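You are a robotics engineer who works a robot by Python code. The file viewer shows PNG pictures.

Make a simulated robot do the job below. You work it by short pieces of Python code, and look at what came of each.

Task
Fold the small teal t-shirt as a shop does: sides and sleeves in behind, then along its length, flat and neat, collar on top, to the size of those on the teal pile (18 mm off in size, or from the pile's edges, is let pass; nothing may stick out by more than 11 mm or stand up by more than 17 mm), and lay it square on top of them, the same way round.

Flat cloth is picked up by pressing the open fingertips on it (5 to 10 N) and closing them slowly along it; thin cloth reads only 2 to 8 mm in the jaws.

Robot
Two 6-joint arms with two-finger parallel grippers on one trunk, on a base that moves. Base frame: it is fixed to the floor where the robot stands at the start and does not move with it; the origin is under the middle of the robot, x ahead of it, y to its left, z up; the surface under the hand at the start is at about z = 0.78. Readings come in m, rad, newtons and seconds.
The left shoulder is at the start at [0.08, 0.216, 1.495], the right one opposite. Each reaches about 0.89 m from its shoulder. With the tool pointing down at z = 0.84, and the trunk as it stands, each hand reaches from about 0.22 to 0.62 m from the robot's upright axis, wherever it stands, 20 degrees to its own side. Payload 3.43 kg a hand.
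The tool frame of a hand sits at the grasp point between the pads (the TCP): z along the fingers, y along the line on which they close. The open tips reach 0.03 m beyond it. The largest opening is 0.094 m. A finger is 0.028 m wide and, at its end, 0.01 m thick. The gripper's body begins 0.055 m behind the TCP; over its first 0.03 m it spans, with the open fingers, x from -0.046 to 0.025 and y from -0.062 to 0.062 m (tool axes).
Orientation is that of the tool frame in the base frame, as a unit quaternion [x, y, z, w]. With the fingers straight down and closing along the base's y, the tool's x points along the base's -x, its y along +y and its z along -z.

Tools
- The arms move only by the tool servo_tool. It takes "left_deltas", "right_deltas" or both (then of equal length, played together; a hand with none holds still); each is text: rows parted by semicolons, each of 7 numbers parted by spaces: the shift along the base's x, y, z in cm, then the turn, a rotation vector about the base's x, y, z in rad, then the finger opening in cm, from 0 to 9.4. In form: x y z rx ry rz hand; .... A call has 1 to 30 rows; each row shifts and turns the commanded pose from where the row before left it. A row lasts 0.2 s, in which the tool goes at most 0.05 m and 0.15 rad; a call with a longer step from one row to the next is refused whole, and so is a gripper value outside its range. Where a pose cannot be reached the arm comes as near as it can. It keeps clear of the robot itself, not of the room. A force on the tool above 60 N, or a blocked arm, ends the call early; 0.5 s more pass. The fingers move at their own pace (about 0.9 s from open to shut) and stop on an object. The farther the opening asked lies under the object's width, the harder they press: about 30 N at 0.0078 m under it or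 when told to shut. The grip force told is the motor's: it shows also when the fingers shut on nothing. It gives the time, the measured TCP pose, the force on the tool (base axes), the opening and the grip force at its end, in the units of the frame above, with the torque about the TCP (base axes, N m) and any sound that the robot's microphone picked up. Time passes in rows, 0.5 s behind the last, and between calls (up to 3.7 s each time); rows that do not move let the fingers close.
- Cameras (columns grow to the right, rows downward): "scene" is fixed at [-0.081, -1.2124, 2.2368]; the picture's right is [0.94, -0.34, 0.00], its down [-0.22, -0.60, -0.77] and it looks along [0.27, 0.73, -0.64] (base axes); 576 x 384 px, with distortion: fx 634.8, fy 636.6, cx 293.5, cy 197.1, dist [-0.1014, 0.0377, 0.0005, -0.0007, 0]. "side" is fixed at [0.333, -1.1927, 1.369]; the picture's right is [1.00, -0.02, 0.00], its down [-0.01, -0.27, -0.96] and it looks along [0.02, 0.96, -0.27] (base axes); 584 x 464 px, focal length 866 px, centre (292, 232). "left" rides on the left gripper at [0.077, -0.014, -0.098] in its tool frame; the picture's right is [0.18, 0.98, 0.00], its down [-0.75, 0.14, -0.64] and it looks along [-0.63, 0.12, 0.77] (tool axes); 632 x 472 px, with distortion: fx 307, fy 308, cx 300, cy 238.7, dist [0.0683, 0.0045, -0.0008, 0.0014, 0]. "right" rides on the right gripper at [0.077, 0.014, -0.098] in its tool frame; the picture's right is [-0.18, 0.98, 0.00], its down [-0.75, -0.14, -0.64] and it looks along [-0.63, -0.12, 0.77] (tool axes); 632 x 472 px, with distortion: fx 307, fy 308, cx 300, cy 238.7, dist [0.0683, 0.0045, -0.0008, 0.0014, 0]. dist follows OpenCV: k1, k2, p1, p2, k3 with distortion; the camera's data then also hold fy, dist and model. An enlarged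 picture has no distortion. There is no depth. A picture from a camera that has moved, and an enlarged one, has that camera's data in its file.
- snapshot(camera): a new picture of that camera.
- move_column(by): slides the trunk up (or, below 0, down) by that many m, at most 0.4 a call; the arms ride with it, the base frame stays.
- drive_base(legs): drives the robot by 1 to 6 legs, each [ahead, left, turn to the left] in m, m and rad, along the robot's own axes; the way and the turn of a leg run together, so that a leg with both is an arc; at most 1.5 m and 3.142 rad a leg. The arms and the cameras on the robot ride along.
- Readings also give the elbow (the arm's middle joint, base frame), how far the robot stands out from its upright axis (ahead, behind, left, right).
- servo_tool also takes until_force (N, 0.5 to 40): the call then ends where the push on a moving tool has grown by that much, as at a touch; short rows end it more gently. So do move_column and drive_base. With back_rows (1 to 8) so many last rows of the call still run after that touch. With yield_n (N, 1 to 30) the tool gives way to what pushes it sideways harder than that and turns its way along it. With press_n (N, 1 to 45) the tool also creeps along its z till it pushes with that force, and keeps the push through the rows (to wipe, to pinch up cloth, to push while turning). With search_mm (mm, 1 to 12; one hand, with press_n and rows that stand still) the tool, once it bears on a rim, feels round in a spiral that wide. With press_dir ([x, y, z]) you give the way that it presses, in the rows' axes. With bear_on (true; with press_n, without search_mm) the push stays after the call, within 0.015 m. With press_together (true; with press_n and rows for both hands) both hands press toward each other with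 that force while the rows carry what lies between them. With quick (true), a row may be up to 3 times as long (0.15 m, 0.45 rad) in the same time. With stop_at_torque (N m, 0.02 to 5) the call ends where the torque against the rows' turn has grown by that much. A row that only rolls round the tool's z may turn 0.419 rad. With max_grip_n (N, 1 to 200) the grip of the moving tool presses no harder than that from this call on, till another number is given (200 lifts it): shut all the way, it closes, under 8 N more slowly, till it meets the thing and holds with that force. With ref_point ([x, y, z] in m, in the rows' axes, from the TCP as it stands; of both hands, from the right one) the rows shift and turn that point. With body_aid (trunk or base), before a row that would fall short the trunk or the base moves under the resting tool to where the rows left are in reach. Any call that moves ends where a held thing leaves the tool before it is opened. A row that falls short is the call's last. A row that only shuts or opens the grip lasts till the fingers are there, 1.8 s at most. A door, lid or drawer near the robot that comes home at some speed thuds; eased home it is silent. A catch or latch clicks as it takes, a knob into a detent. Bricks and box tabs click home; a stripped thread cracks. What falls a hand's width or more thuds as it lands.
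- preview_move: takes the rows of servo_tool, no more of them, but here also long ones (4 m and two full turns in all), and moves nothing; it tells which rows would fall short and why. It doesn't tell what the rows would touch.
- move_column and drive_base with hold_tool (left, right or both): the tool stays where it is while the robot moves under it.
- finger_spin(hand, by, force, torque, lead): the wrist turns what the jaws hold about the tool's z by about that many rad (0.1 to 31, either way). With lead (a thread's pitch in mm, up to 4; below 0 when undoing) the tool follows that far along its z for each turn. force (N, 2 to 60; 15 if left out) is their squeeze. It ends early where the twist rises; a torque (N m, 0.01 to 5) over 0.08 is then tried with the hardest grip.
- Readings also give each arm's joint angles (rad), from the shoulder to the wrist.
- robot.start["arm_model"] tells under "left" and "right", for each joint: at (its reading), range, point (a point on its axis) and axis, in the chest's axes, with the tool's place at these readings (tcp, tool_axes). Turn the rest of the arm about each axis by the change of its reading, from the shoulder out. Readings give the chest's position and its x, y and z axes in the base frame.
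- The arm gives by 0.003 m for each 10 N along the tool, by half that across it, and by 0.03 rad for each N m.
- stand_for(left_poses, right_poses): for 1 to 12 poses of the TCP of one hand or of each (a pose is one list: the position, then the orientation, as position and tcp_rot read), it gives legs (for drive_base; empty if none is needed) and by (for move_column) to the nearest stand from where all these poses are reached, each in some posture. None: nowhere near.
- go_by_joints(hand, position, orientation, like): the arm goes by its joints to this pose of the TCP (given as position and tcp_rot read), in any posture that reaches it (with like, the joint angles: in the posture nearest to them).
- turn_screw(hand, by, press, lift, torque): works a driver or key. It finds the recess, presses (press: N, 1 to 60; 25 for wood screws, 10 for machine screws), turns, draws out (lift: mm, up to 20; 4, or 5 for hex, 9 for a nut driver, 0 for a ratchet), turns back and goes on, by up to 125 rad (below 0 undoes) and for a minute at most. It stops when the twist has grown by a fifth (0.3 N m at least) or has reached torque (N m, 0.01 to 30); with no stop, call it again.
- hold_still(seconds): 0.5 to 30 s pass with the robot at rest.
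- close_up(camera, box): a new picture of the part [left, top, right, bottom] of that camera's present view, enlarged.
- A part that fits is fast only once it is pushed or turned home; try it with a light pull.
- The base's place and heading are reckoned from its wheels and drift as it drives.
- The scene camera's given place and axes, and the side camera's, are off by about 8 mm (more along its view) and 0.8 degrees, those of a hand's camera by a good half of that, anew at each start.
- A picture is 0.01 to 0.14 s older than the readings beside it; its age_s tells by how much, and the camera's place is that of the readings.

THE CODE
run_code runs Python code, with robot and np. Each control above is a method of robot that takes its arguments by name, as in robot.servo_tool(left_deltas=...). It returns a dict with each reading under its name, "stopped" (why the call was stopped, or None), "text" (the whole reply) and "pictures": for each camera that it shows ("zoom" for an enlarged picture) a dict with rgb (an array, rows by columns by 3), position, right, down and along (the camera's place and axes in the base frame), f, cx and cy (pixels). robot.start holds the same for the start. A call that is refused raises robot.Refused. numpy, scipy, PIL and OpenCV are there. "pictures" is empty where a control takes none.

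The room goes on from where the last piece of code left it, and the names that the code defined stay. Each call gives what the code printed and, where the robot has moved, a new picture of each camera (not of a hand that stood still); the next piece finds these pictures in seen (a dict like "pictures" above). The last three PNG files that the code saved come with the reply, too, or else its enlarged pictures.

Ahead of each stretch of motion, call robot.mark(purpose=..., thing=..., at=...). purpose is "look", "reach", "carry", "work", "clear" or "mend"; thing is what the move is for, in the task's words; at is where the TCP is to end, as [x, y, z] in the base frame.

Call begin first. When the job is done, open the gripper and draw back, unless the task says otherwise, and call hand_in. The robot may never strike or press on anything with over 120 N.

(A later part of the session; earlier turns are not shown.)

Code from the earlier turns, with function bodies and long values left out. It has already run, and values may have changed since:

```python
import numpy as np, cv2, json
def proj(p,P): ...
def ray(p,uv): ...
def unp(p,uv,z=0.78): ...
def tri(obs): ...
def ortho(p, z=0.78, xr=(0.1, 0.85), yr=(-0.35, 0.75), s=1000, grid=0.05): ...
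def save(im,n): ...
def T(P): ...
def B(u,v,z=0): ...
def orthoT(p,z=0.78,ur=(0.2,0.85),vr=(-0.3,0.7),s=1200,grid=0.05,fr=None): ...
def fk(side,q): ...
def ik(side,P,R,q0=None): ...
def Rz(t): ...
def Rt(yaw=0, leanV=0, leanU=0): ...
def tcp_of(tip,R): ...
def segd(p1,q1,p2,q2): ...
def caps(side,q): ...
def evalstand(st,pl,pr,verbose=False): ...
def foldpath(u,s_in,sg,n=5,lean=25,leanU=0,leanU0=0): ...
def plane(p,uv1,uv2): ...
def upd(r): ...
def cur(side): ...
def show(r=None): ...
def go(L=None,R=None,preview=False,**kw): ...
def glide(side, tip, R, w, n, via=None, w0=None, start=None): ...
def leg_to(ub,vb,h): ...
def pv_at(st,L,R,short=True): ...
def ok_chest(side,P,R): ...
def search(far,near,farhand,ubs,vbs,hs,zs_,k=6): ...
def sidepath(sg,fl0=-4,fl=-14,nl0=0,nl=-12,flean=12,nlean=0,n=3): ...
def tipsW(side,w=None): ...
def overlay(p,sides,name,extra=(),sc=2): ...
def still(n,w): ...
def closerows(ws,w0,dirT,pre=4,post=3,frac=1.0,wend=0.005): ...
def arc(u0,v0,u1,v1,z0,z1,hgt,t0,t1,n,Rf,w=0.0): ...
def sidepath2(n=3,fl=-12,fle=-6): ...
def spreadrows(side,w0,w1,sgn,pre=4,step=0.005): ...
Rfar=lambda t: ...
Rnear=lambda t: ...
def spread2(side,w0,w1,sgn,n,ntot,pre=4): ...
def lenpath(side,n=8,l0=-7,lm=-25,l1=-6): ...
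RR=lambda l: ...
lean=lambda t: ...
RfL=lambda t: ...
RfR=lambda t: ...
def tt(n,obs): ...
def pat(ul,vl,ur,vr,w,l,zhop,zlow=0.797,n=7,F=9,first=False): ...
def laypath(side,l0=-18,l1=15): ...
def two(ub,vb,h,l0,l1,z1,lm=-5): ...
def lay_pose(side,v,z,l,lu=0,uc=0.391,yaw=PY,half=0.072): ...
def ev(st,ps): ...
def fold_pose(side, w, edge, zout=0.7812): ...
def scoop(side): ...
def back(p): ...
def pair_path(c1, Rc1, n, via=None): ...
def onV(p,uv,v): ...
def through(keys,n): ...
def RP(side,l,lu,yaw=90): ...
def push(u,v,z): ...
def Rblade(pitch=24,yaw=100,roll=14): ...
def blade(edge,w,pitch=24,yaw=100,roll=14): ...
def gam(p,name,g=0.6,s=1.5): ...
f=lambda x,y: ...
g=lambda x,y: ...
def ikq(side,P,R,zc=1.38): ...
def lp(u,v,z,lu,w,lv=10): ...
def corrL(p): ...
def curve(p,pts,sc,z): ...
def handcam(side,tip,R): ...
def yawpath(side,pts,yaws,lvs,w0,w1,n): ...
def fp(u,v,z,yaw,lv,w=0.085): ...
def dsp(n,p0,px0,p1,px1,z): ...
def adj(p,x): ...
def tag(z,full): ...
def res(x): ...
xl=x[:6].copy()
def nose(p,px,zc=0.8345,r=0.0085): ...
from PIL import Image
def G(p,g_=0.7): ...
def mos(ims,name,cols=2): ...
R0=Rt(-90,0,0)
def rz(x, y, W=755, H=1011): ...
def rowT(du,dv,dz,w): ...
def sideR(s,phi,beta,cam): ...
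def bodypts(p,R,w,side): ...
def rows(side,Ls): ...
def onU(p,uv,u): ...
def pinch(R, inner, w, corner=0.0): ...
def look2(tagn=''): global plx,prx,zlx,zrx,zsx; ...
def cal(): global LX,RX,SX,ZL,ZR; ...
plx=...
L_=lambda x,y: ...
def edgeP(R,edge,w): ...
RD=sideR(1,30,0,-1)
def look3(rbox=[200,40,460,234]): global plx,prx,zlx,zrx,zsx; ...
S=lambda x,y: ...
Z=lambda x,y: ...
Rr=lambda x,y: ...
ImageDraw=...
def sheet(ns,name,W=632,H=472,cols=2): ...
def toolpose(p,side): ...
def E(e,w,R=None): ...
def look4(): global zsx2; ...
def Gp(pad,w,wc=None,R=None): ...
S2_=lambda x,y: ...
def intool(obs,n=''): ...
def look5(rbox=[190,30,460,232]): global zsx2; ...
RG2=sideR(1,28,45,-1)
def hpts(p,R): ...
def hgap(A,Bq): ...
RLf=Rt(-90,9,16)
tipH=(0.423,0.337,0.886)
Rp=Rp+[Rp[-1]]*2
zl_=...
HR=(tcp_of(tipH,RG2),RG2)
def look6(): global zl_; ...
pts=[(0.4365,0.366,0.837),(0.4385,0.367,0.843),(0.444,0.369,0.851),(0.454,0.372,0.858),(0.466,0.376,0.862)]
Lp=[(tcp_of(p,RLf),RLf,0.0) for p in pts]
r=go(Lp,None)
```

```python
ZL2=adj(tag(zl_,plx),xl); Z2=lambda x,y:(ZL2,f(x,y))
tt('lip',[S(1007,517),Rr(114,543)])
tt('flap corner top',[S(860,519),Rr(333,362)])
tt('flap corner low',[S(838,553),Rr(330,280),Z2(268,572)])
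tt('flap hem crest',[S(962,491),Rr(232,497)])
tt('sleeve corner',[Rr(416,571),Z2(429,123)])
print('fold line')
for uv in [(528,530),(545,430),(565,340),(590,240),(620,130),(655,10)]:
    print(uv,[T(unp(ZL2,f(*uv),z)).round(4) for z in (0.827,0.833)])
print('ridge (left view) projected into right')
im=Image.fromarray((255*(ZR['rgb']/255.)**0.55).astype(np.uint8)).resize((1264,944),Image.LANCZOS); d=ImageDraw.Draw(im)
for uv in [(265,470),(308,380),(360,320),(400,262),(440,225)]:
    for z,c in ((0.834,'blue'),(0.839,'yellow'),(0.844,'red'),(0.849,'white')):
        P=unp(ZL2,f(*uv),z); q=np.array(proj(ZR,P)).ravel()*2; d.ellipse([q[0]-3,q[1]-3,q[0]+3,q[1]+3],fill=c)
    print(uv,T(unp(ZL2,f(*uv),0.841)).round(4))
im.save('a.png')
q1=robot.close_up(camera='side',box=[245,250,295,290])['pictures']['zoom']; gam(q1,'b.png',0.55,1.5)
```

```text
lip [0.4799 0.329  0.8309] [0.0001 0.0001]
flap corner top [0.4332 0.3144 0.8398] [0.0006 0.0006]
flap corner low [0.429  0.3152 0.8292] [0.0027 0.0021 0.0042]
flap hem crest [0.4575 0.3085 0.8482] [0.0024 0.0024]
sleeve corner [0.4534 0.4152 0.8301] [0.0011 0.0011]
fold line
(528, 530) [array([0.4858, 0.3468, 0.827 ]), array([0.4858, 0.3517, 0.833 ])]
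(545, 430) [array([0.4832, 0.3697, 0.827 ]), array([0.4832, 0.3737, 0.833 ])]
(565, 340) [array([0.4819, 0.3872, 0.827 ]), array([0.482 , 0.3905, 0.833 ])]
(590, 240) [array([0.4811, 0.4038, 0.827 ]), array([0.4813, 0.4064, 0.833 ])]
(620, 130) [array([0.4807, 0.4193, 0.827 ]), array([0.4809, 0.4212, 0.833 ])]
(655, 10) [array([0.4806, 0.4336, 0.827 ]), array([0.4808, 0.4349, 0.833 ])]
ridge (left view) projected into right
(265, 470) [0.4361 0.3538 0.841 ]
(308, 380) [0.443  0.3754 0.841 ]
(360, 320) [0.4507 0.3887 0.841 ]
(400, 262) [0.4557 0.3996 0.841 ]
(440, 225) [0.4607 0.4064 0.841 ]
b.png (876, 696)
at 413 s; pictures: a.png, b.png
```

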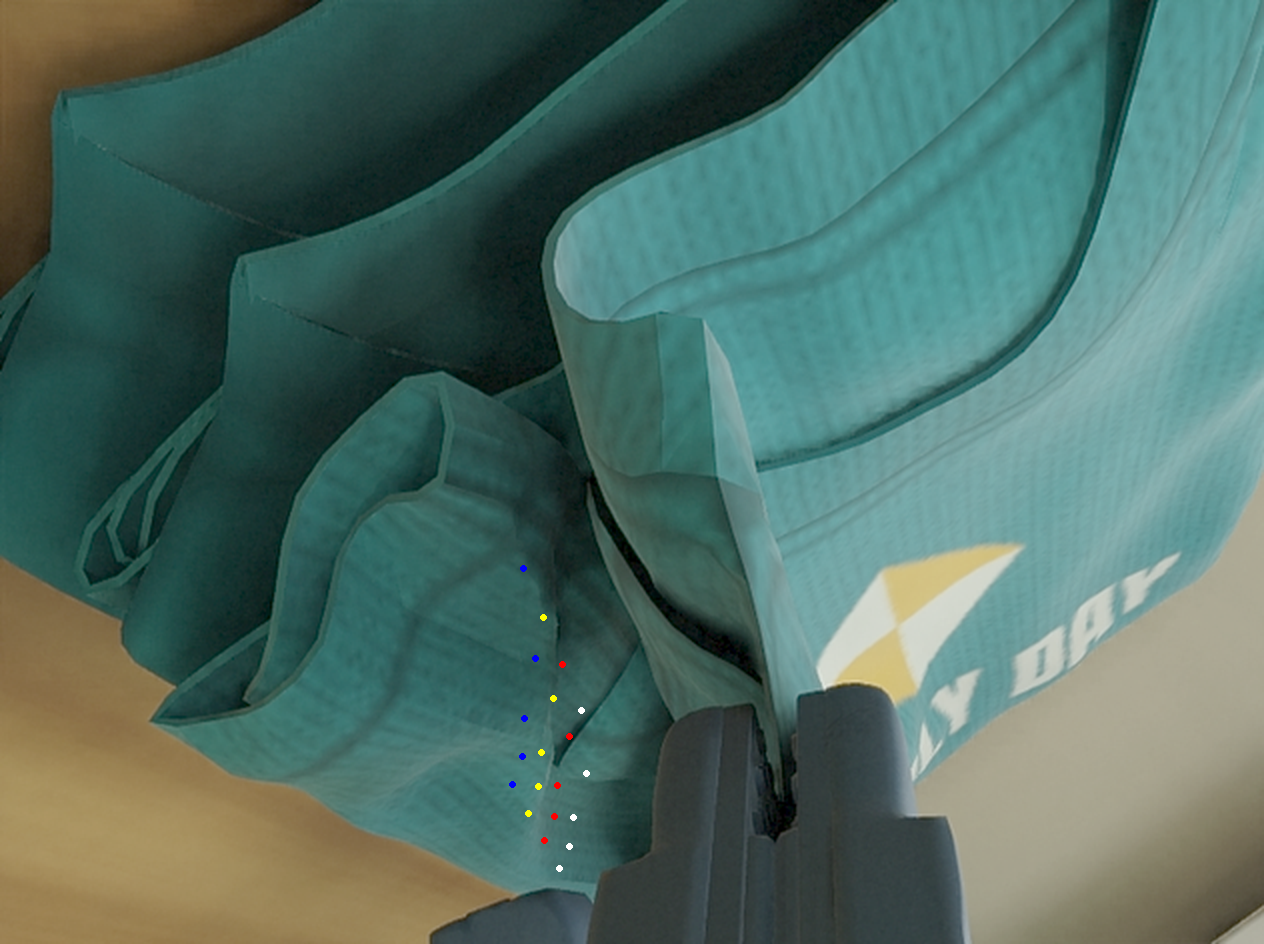

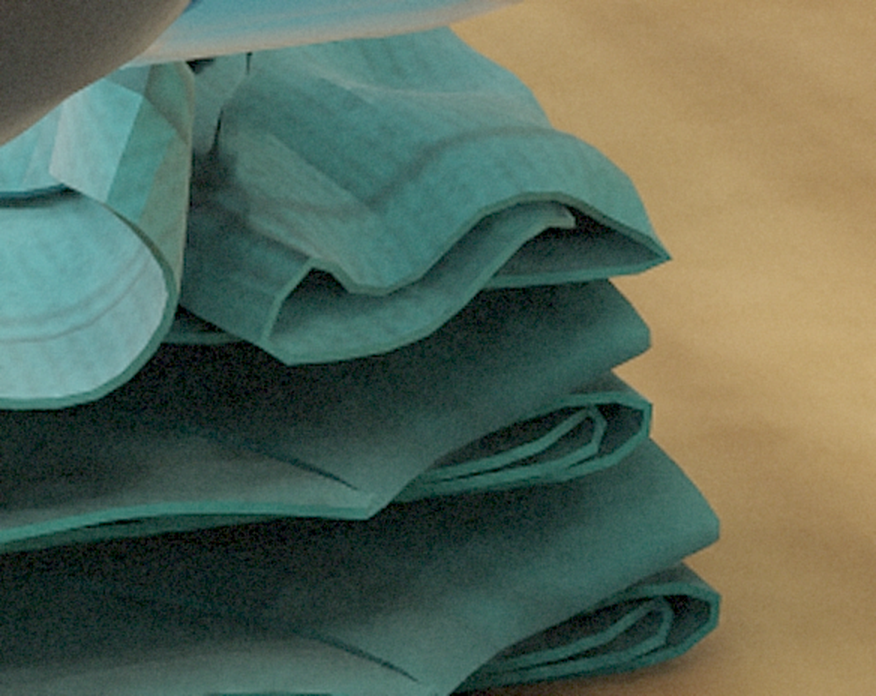

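```python
pts=[(0.468,0.384,0.857),(0.466,0.391,0.849),(0.461,0.392,0.841),(0.457,0.392,0.836),(0.4535,0.392,0.8338),(0.449,0.392,0.8337),(0.4445,0.392,0.8337),(0.4405,0.392,0.8337)]
robot.mark(purpose='mend',thing='teal t-shirt',at=list(B(*tcp_of(pts[-1],RLf))))
pts+=[(0.440,0.392,0.8365),(0.442,0.393,0.843),(0.449,0.395,0.851),(0.461,0.398,0.858),(0.476,0.402,0.864)]
Lp=[(tcp_of(p,RLf),RLf,0.0) for p in pts]
print([hgap(HR,b_) for b_ in Lp])
r=go(Lp,None,preview=True)
if 'short' not in r['text']:
    r=go(Lp,None); look6()
```

```text
[np.float64(0.0323), np.float64(0.0382), np.float64(0.0391), np.float64(0.037), np.float64(0.0353), np.float64(0.0345), np.float64(0.0338), np.float64(0.0332), np.float64(0.0343), np.float64(0.0367), np.float64(0.0375), np.float64(0.0417), np.float64(0.052)]
every row is in reach
stopped: None
left tip [0.4771 0.4026 0.8639] z [-0.277 -0.151 -0.949] y [ 0.961 -0.045 -0.274] F [-2.3 -0.1  0.5] w 0.0 g 16.3
right tip [0.4232 0.3364 0.8855] z [-0.332  0.707 -0.624] y [-0.883 -0.001  0.47 ] F [ 2.2 -2.4 -0.7] w 0.0032 g 18.4
base [0.0181, 0.0496, 0.852] chest [0.0197, 0.0539, 1.3799] t 416.3
a.png (948, 708)
b.png (948, 708)
c.png (1168, 928)
a.png (948, 708)
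at 416 s; pictures: scene, left, side, b.png, c.png, a.png
```

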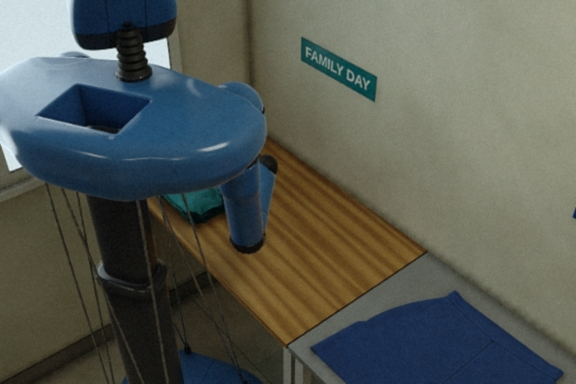

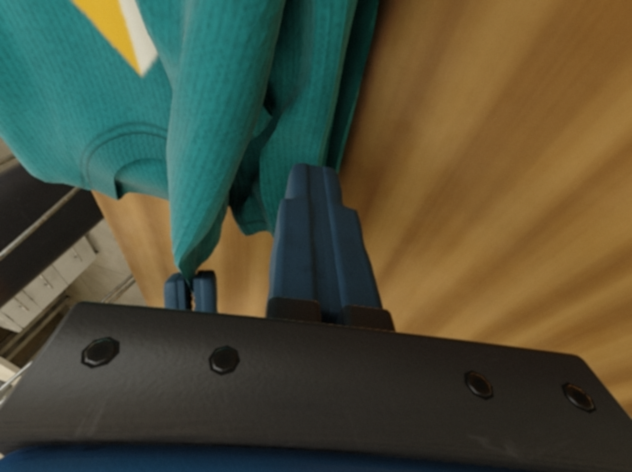

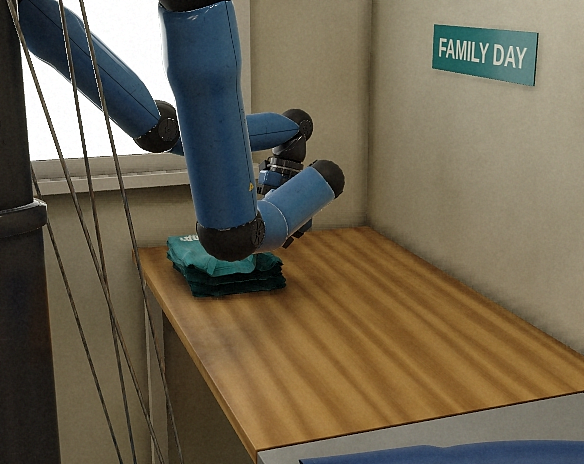

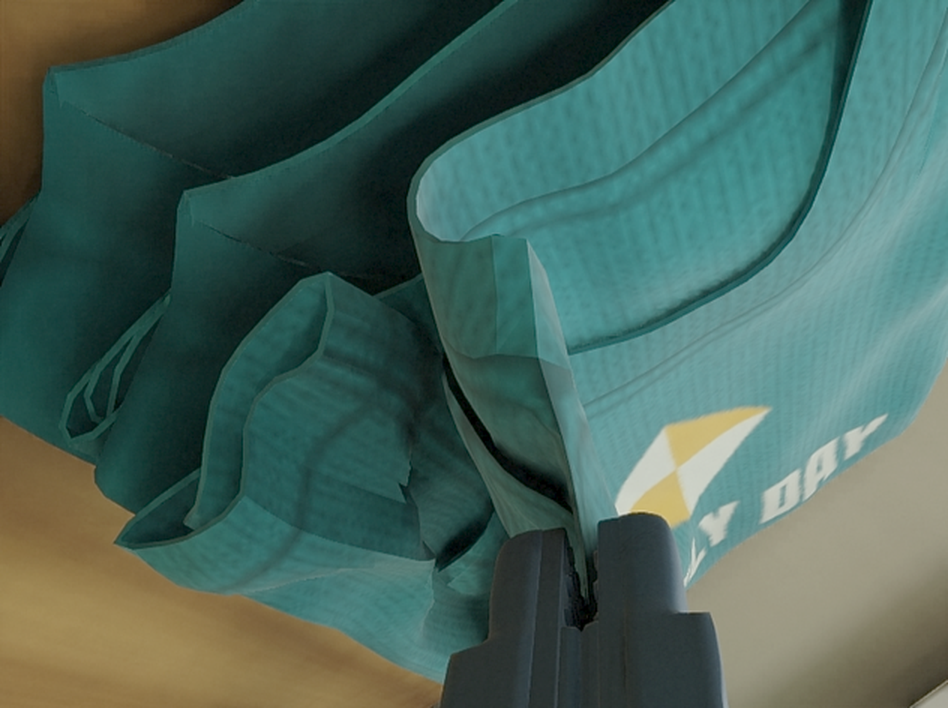

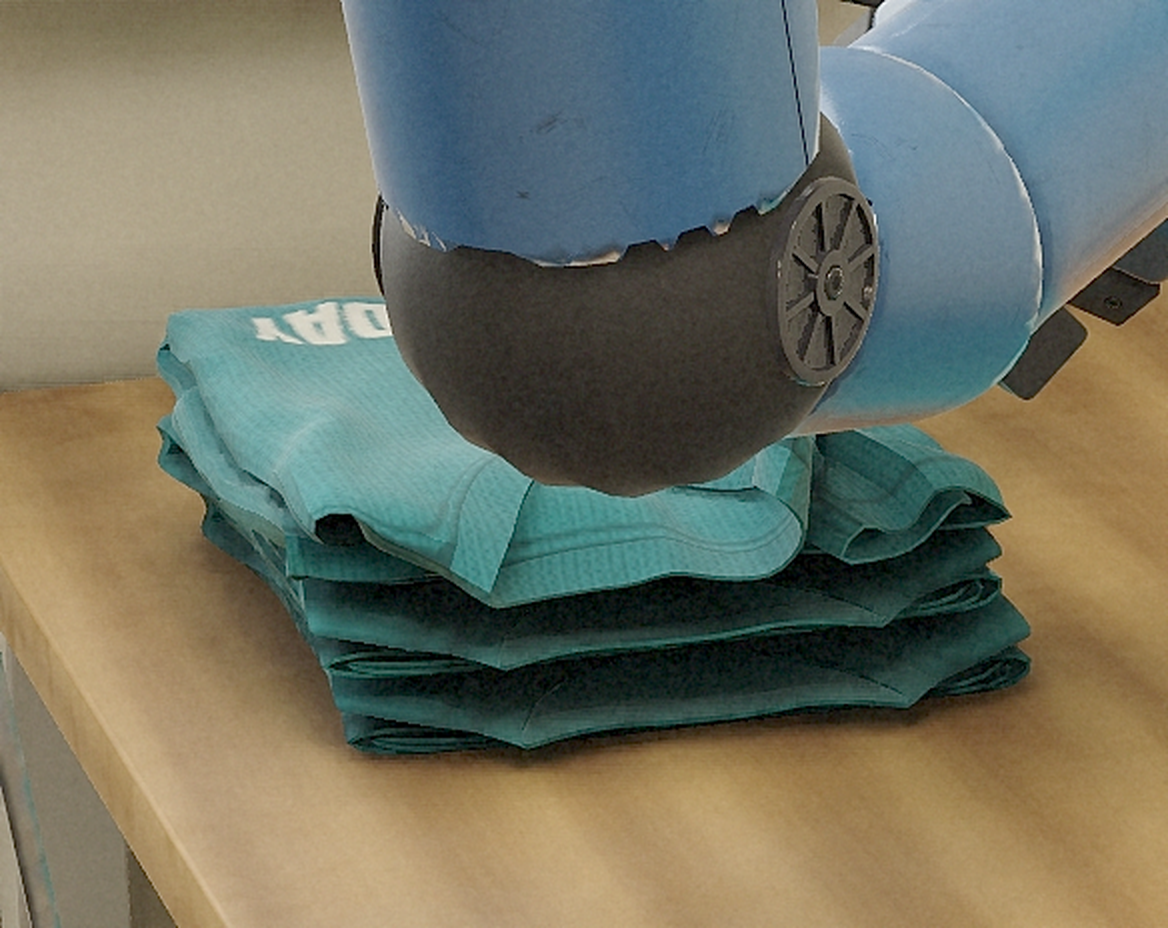

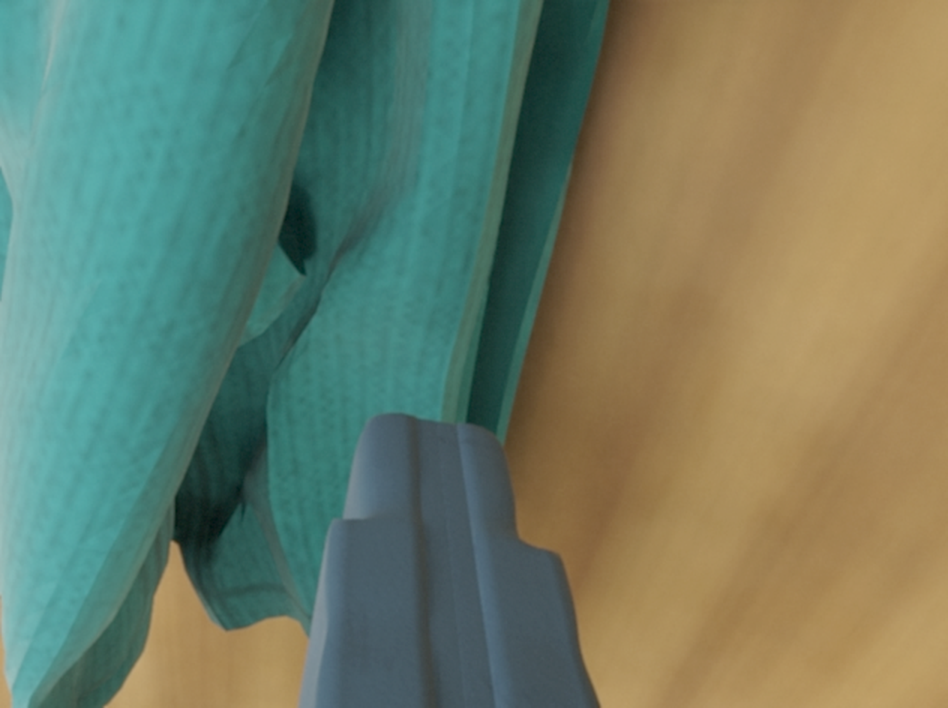

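```python
RG3=sideR(1,56,45,-1); tipD=(0.473,0.3425,0.8465)
robot.mark(purpose='mend',thing='teal t-shirt',at=list(B(*tcp_of(tipD,RG3))))
Rp=[(HR[0],RG2,0.0)]+glide('right',tipD,RG3,0.0,9,via=[(0.446,0.340,0.885),(0.467,0.342,0.866)],w0=0.0)
Lp=glide('left',(0.492,0.425,0.893),RLf,0.0,4,via=[(0.492,0.412,0.875)],w0=0.0)
Lp+=glide('left',(0.47,0.432,0.893),RLf,0.0,6,w0=0.0,start=(Lp[-1][0],RLf))
print([hgap(a_,b_) for a_,b_ in zip(Rp,Lp)])
r=go(Lp,Rp,preview=True)
if 'short' not in r['text']:
    r=go(Lp,Rp); look5()
```

```text
[np.float64(0.0587), np.float64(0.0624), np.float64(0.0658), np.float64(0.0686), np.float64(0.0672), np.float64(0.0665), np.float64(0.0669), np.float64(0.0686), np.float64(0.0704), np.float64(0.0721)]
every row is in reach
stopped: None
left tip [0.4695 0.4315 0.8926] z [-0.276 -0.153 -0.949] y [ 0.961 -0.046 -0.272] F [-1.6 -0.8  0.1] w 0.0 g 16.7
right tip [0.4733 0.3426 0.8465] z [-0.589  0.705 -0.396] y [-0.56  -0.002  0.829] F [ 0.5 -1.1 -1.4] w 0.0032 g 18.7
base [0.0181, 0.0496, 0.852] chest [0.0193, 0.0539, 1.3799] t 418.7
a.png (948, 708)
b.png (948, 708)
c.png (1168, 928)
a.png (948, 708)
at 419 s; pictures: scene, right, left, side, b.png, c.png, a.png
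```

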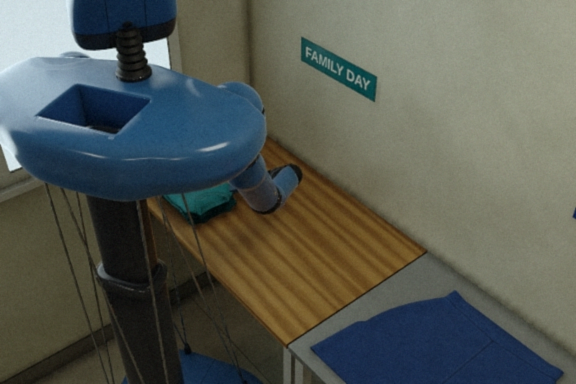

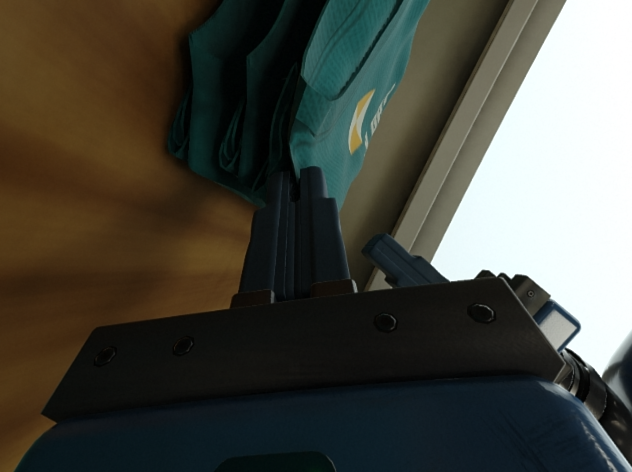

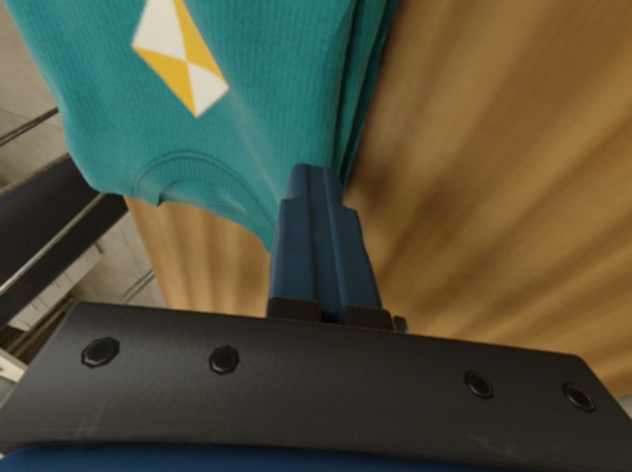

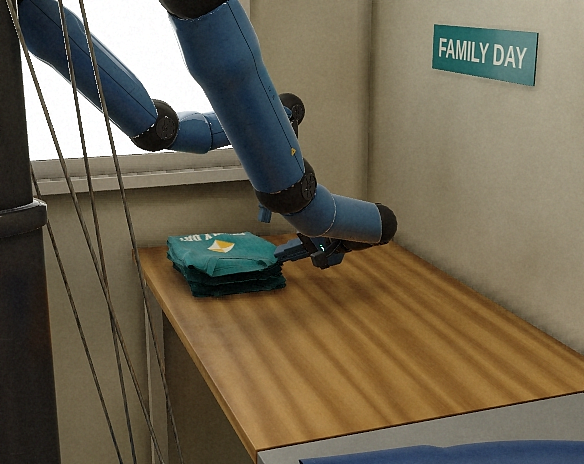

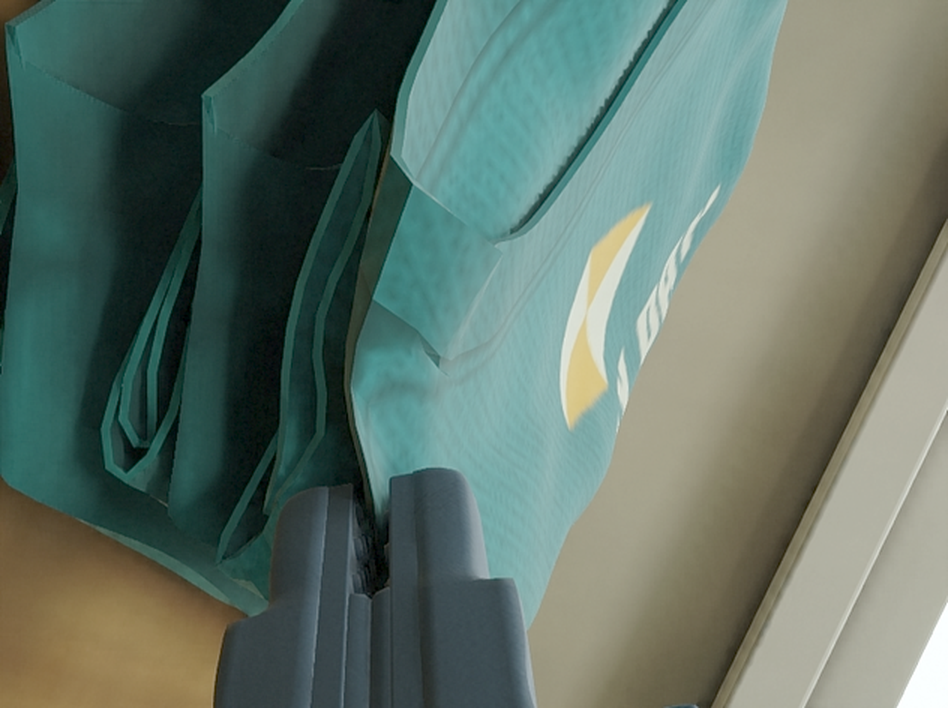

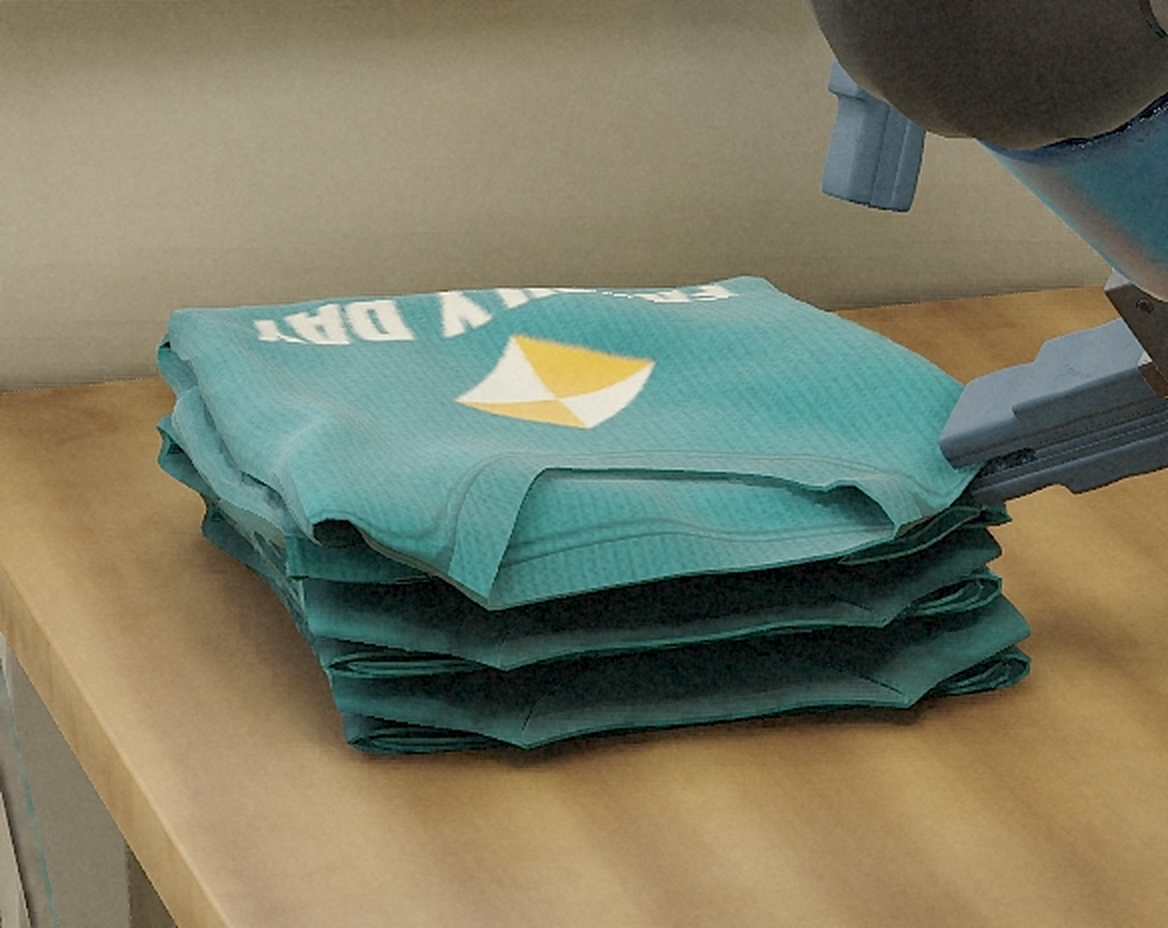

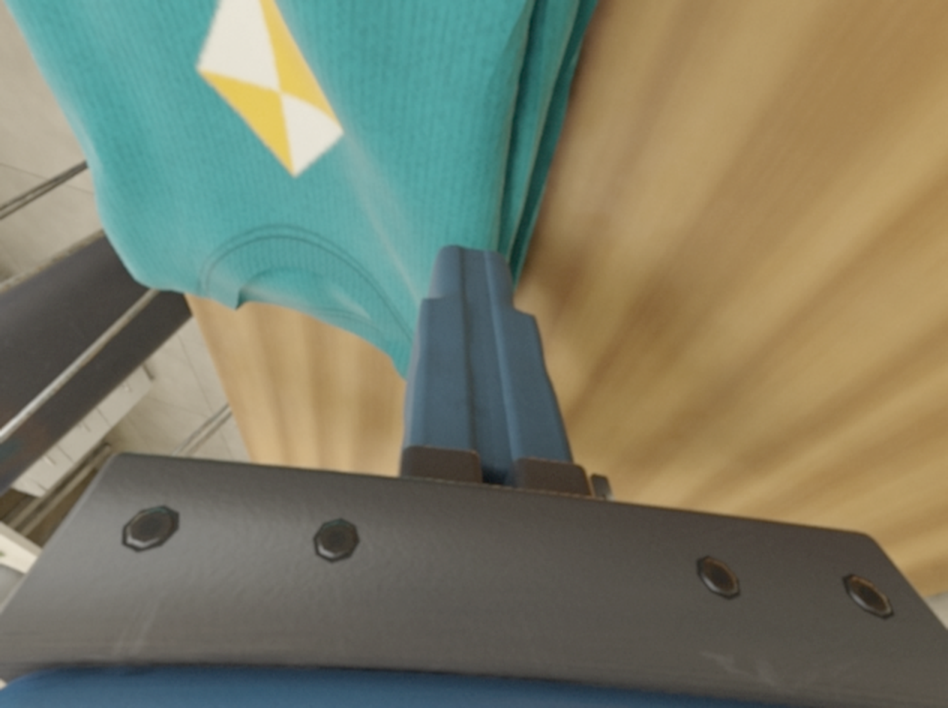

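```python
RP0=Rt(-90,0,0); HR=(tcp_of(tipD,RG3),RG3)
p0=np.array([0.455,0.397,0.8378]); p1=p0+np.array([0.003,0.001,0])
robot.mark(purpose='mend',thing='teal t-shirt',at=list(B(*tcp_of(p1,RP0))))
Lp=glide('left',p0,RP0,0.014,8,via=[(0.456,0.397,0.885)],w0=0.014)
Lp+=[(tcp_of(p1,RP0),RP0,0.014)]
for dz,dv in ((0.004,0),(0.014,0.002),(0.028,0.012),(0.038,0.03)): Lp.append((tcp_of(p1+np.array([0,dv,dz]),RP0),RP0,0.014))
print([hgap(HR,b_) for b_ in Lp])
r=go(Lp,None,preview=True)
if 'short' not in r['text']:
    r=go(Lp,None); look5()
```

```text
[np.float64(0.0657), np.float64(0.058), np.float64(0.0494), np.float64(0.0412), np.float64(0.0352), np.float64(0.0328), np.float64(0.0303), np.float64(0.0287), np.float64(0.0296), np.float64(0.03), np.float64(0.0339), np.float64(0.044), np.float64(0.0633)]
every row is in reach
stopped: None
left tip [0.4577 0.4277 0.8766] z [-0.001  0.002 -1.   ] y [ 1.     0.002 -0.001] F [-0.9  2.2  0.7] w 0.014 g 0.0
right tip [0.4731 0.3427 0.8465] z [-0.588  0.704 -0.398] y [-0.56   0.001  0.828] F [ 0.3 -1.3 -1.1] w 0.0032 g 18.6
base [0.0181, 0.0496, 0.852] chest [0.019, 0.054, 1.3799] t 421.8
a.png (948, 708)
b.png (948, 708)
c.png (1168, 928)
a.png (948, 708)
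at 422 s; pictures: scene, left, side, b.png, c.png, a.png
```

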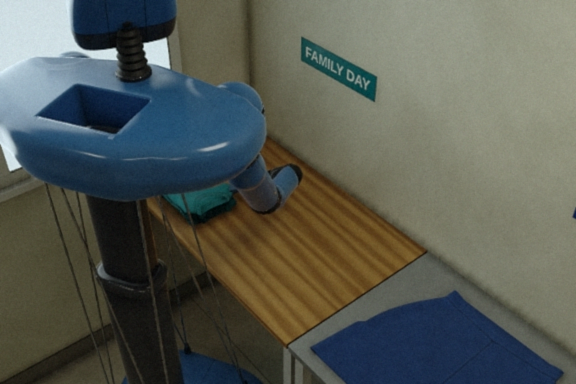

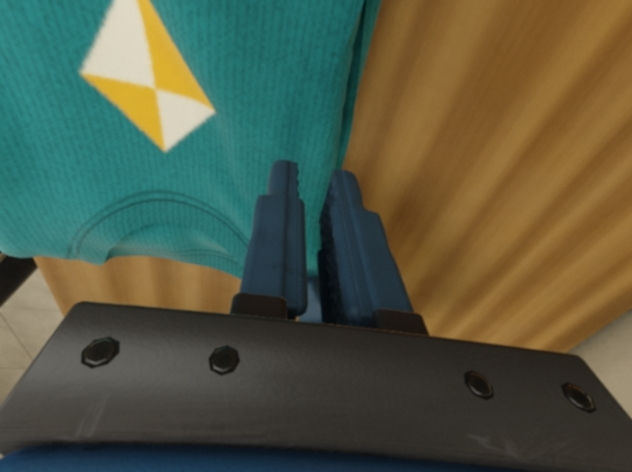

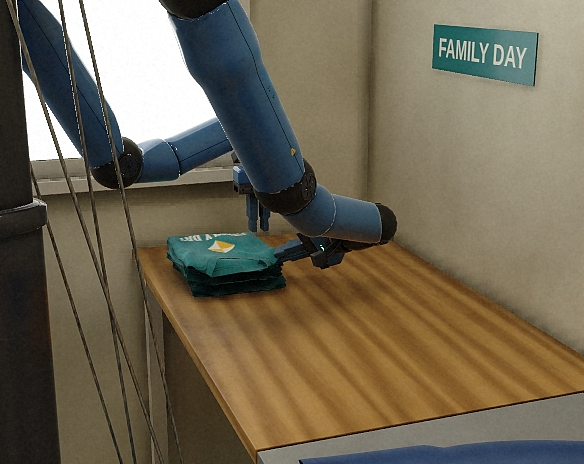

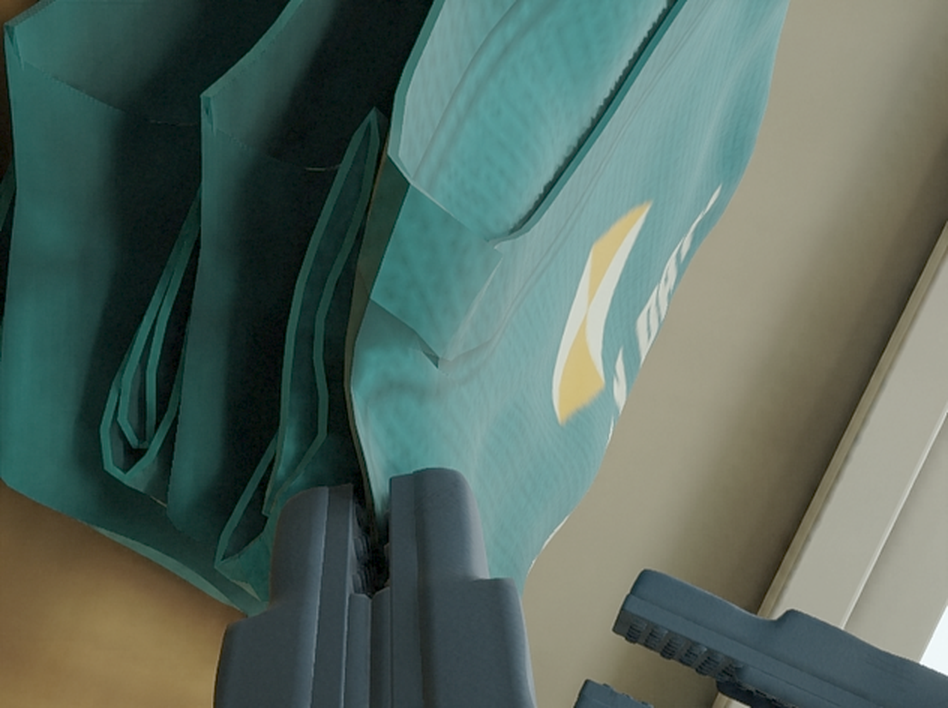

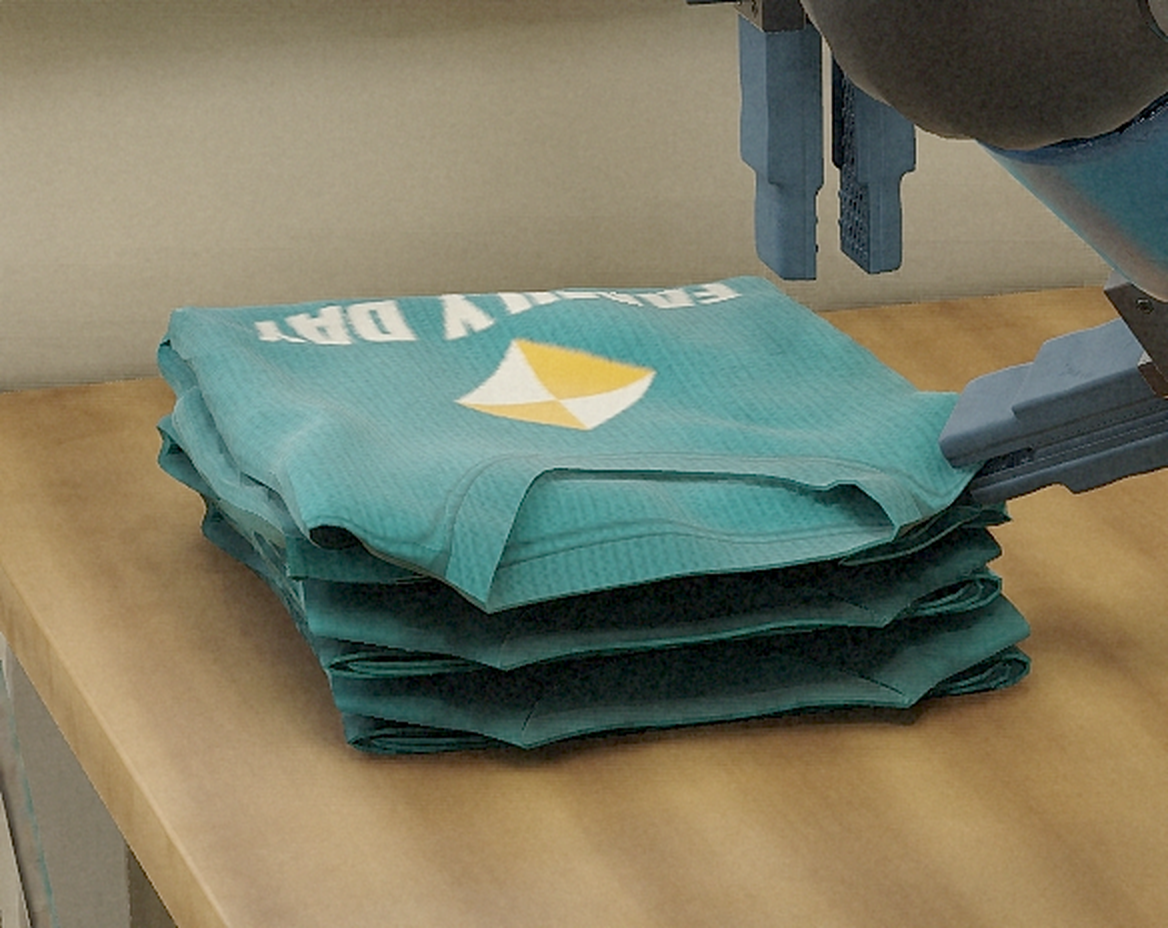

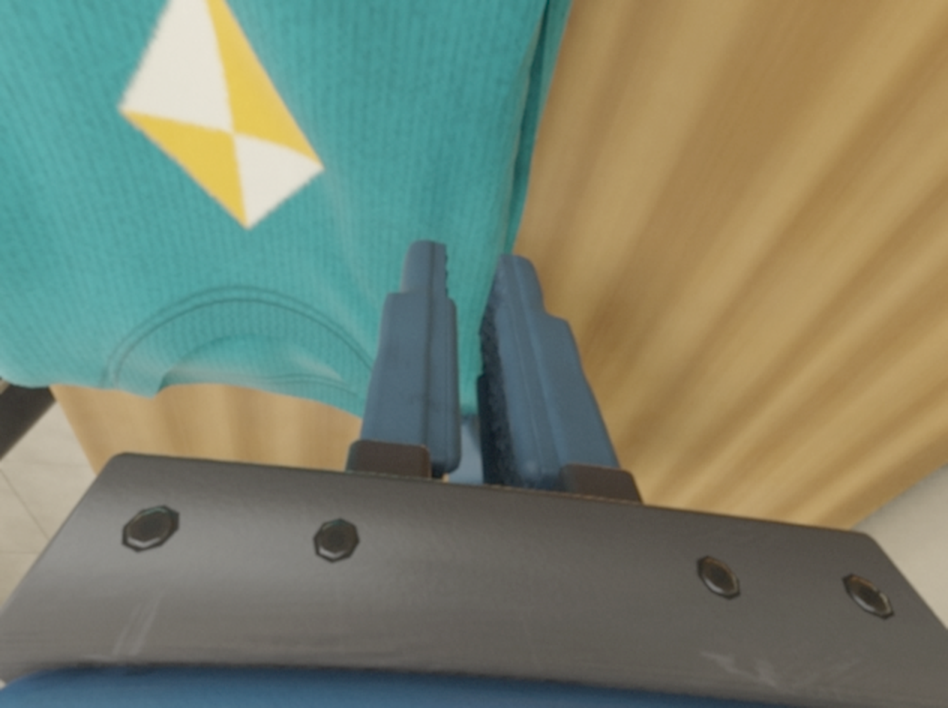

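```python
n3=RG3[:,1]*np.sign(RG3[2,1]); pad3=np.array(tipD)-n3*0.0016
robot.mark(purpose='clear',thing='teal t-shirt',at=list(B(*tcp_of((0.505,0.345,0.905),RD))))
Rp=[Gp(pad3+np.array(d_),w,None,RG3) for d_,w in [((0,0,0.001),0.012),((0.001,0,0.002),0.022),((0.006,0,0.005),0.028),((0.014,-0.001,0.009),0.03),((0.026,-0.003,0.016),0.032)]]
Rp+=glide('right',(0.505,0.345,0.905),RD,0.06,8,via=[(0.505,0.34,0.888)],w0=0.032,start=(Rp[-1][0],RG3))
Lp=glide('left',(0.392,0.515,0.91),R0,0.094,13,via=[(0.45,0.45,0.90)],w0=0.014)
print(min(hgap(a_,b_) for a_,b_ in zip(Rp,Lp)))
r=go(Lp,Rp,preview=True)
if 'short' not in r['text']:
    r=go(Lp,Rp); look3([140,0,540,298])
```

```text
0.0647
every row is in reach
stopped: None
left tip [0.3925 0.5152 0.9101] z [ 0.004 -0.002 -1.   ] y [ 1.    -0.001  0.004] F [-0.8 -0.5  0. ] w 0.094 g 0.1
right tip [0.505  0.3451 0.9049] z [-0.497  0.    -0.868] y [-0.868  0.003  0.497] F [-0.3 -0.6 -1. ] w 0.06 g 0.0
base [0.0181, 0.0496, 0.852] chest [0.0192, 0.0536, 1.3799] t 425.0
a.png (948, 708)
b.png (948, 708)
c.png (1168, 928)
at 425 s; pictures: scene, right, left, side, a.png, b.png, c.png
```

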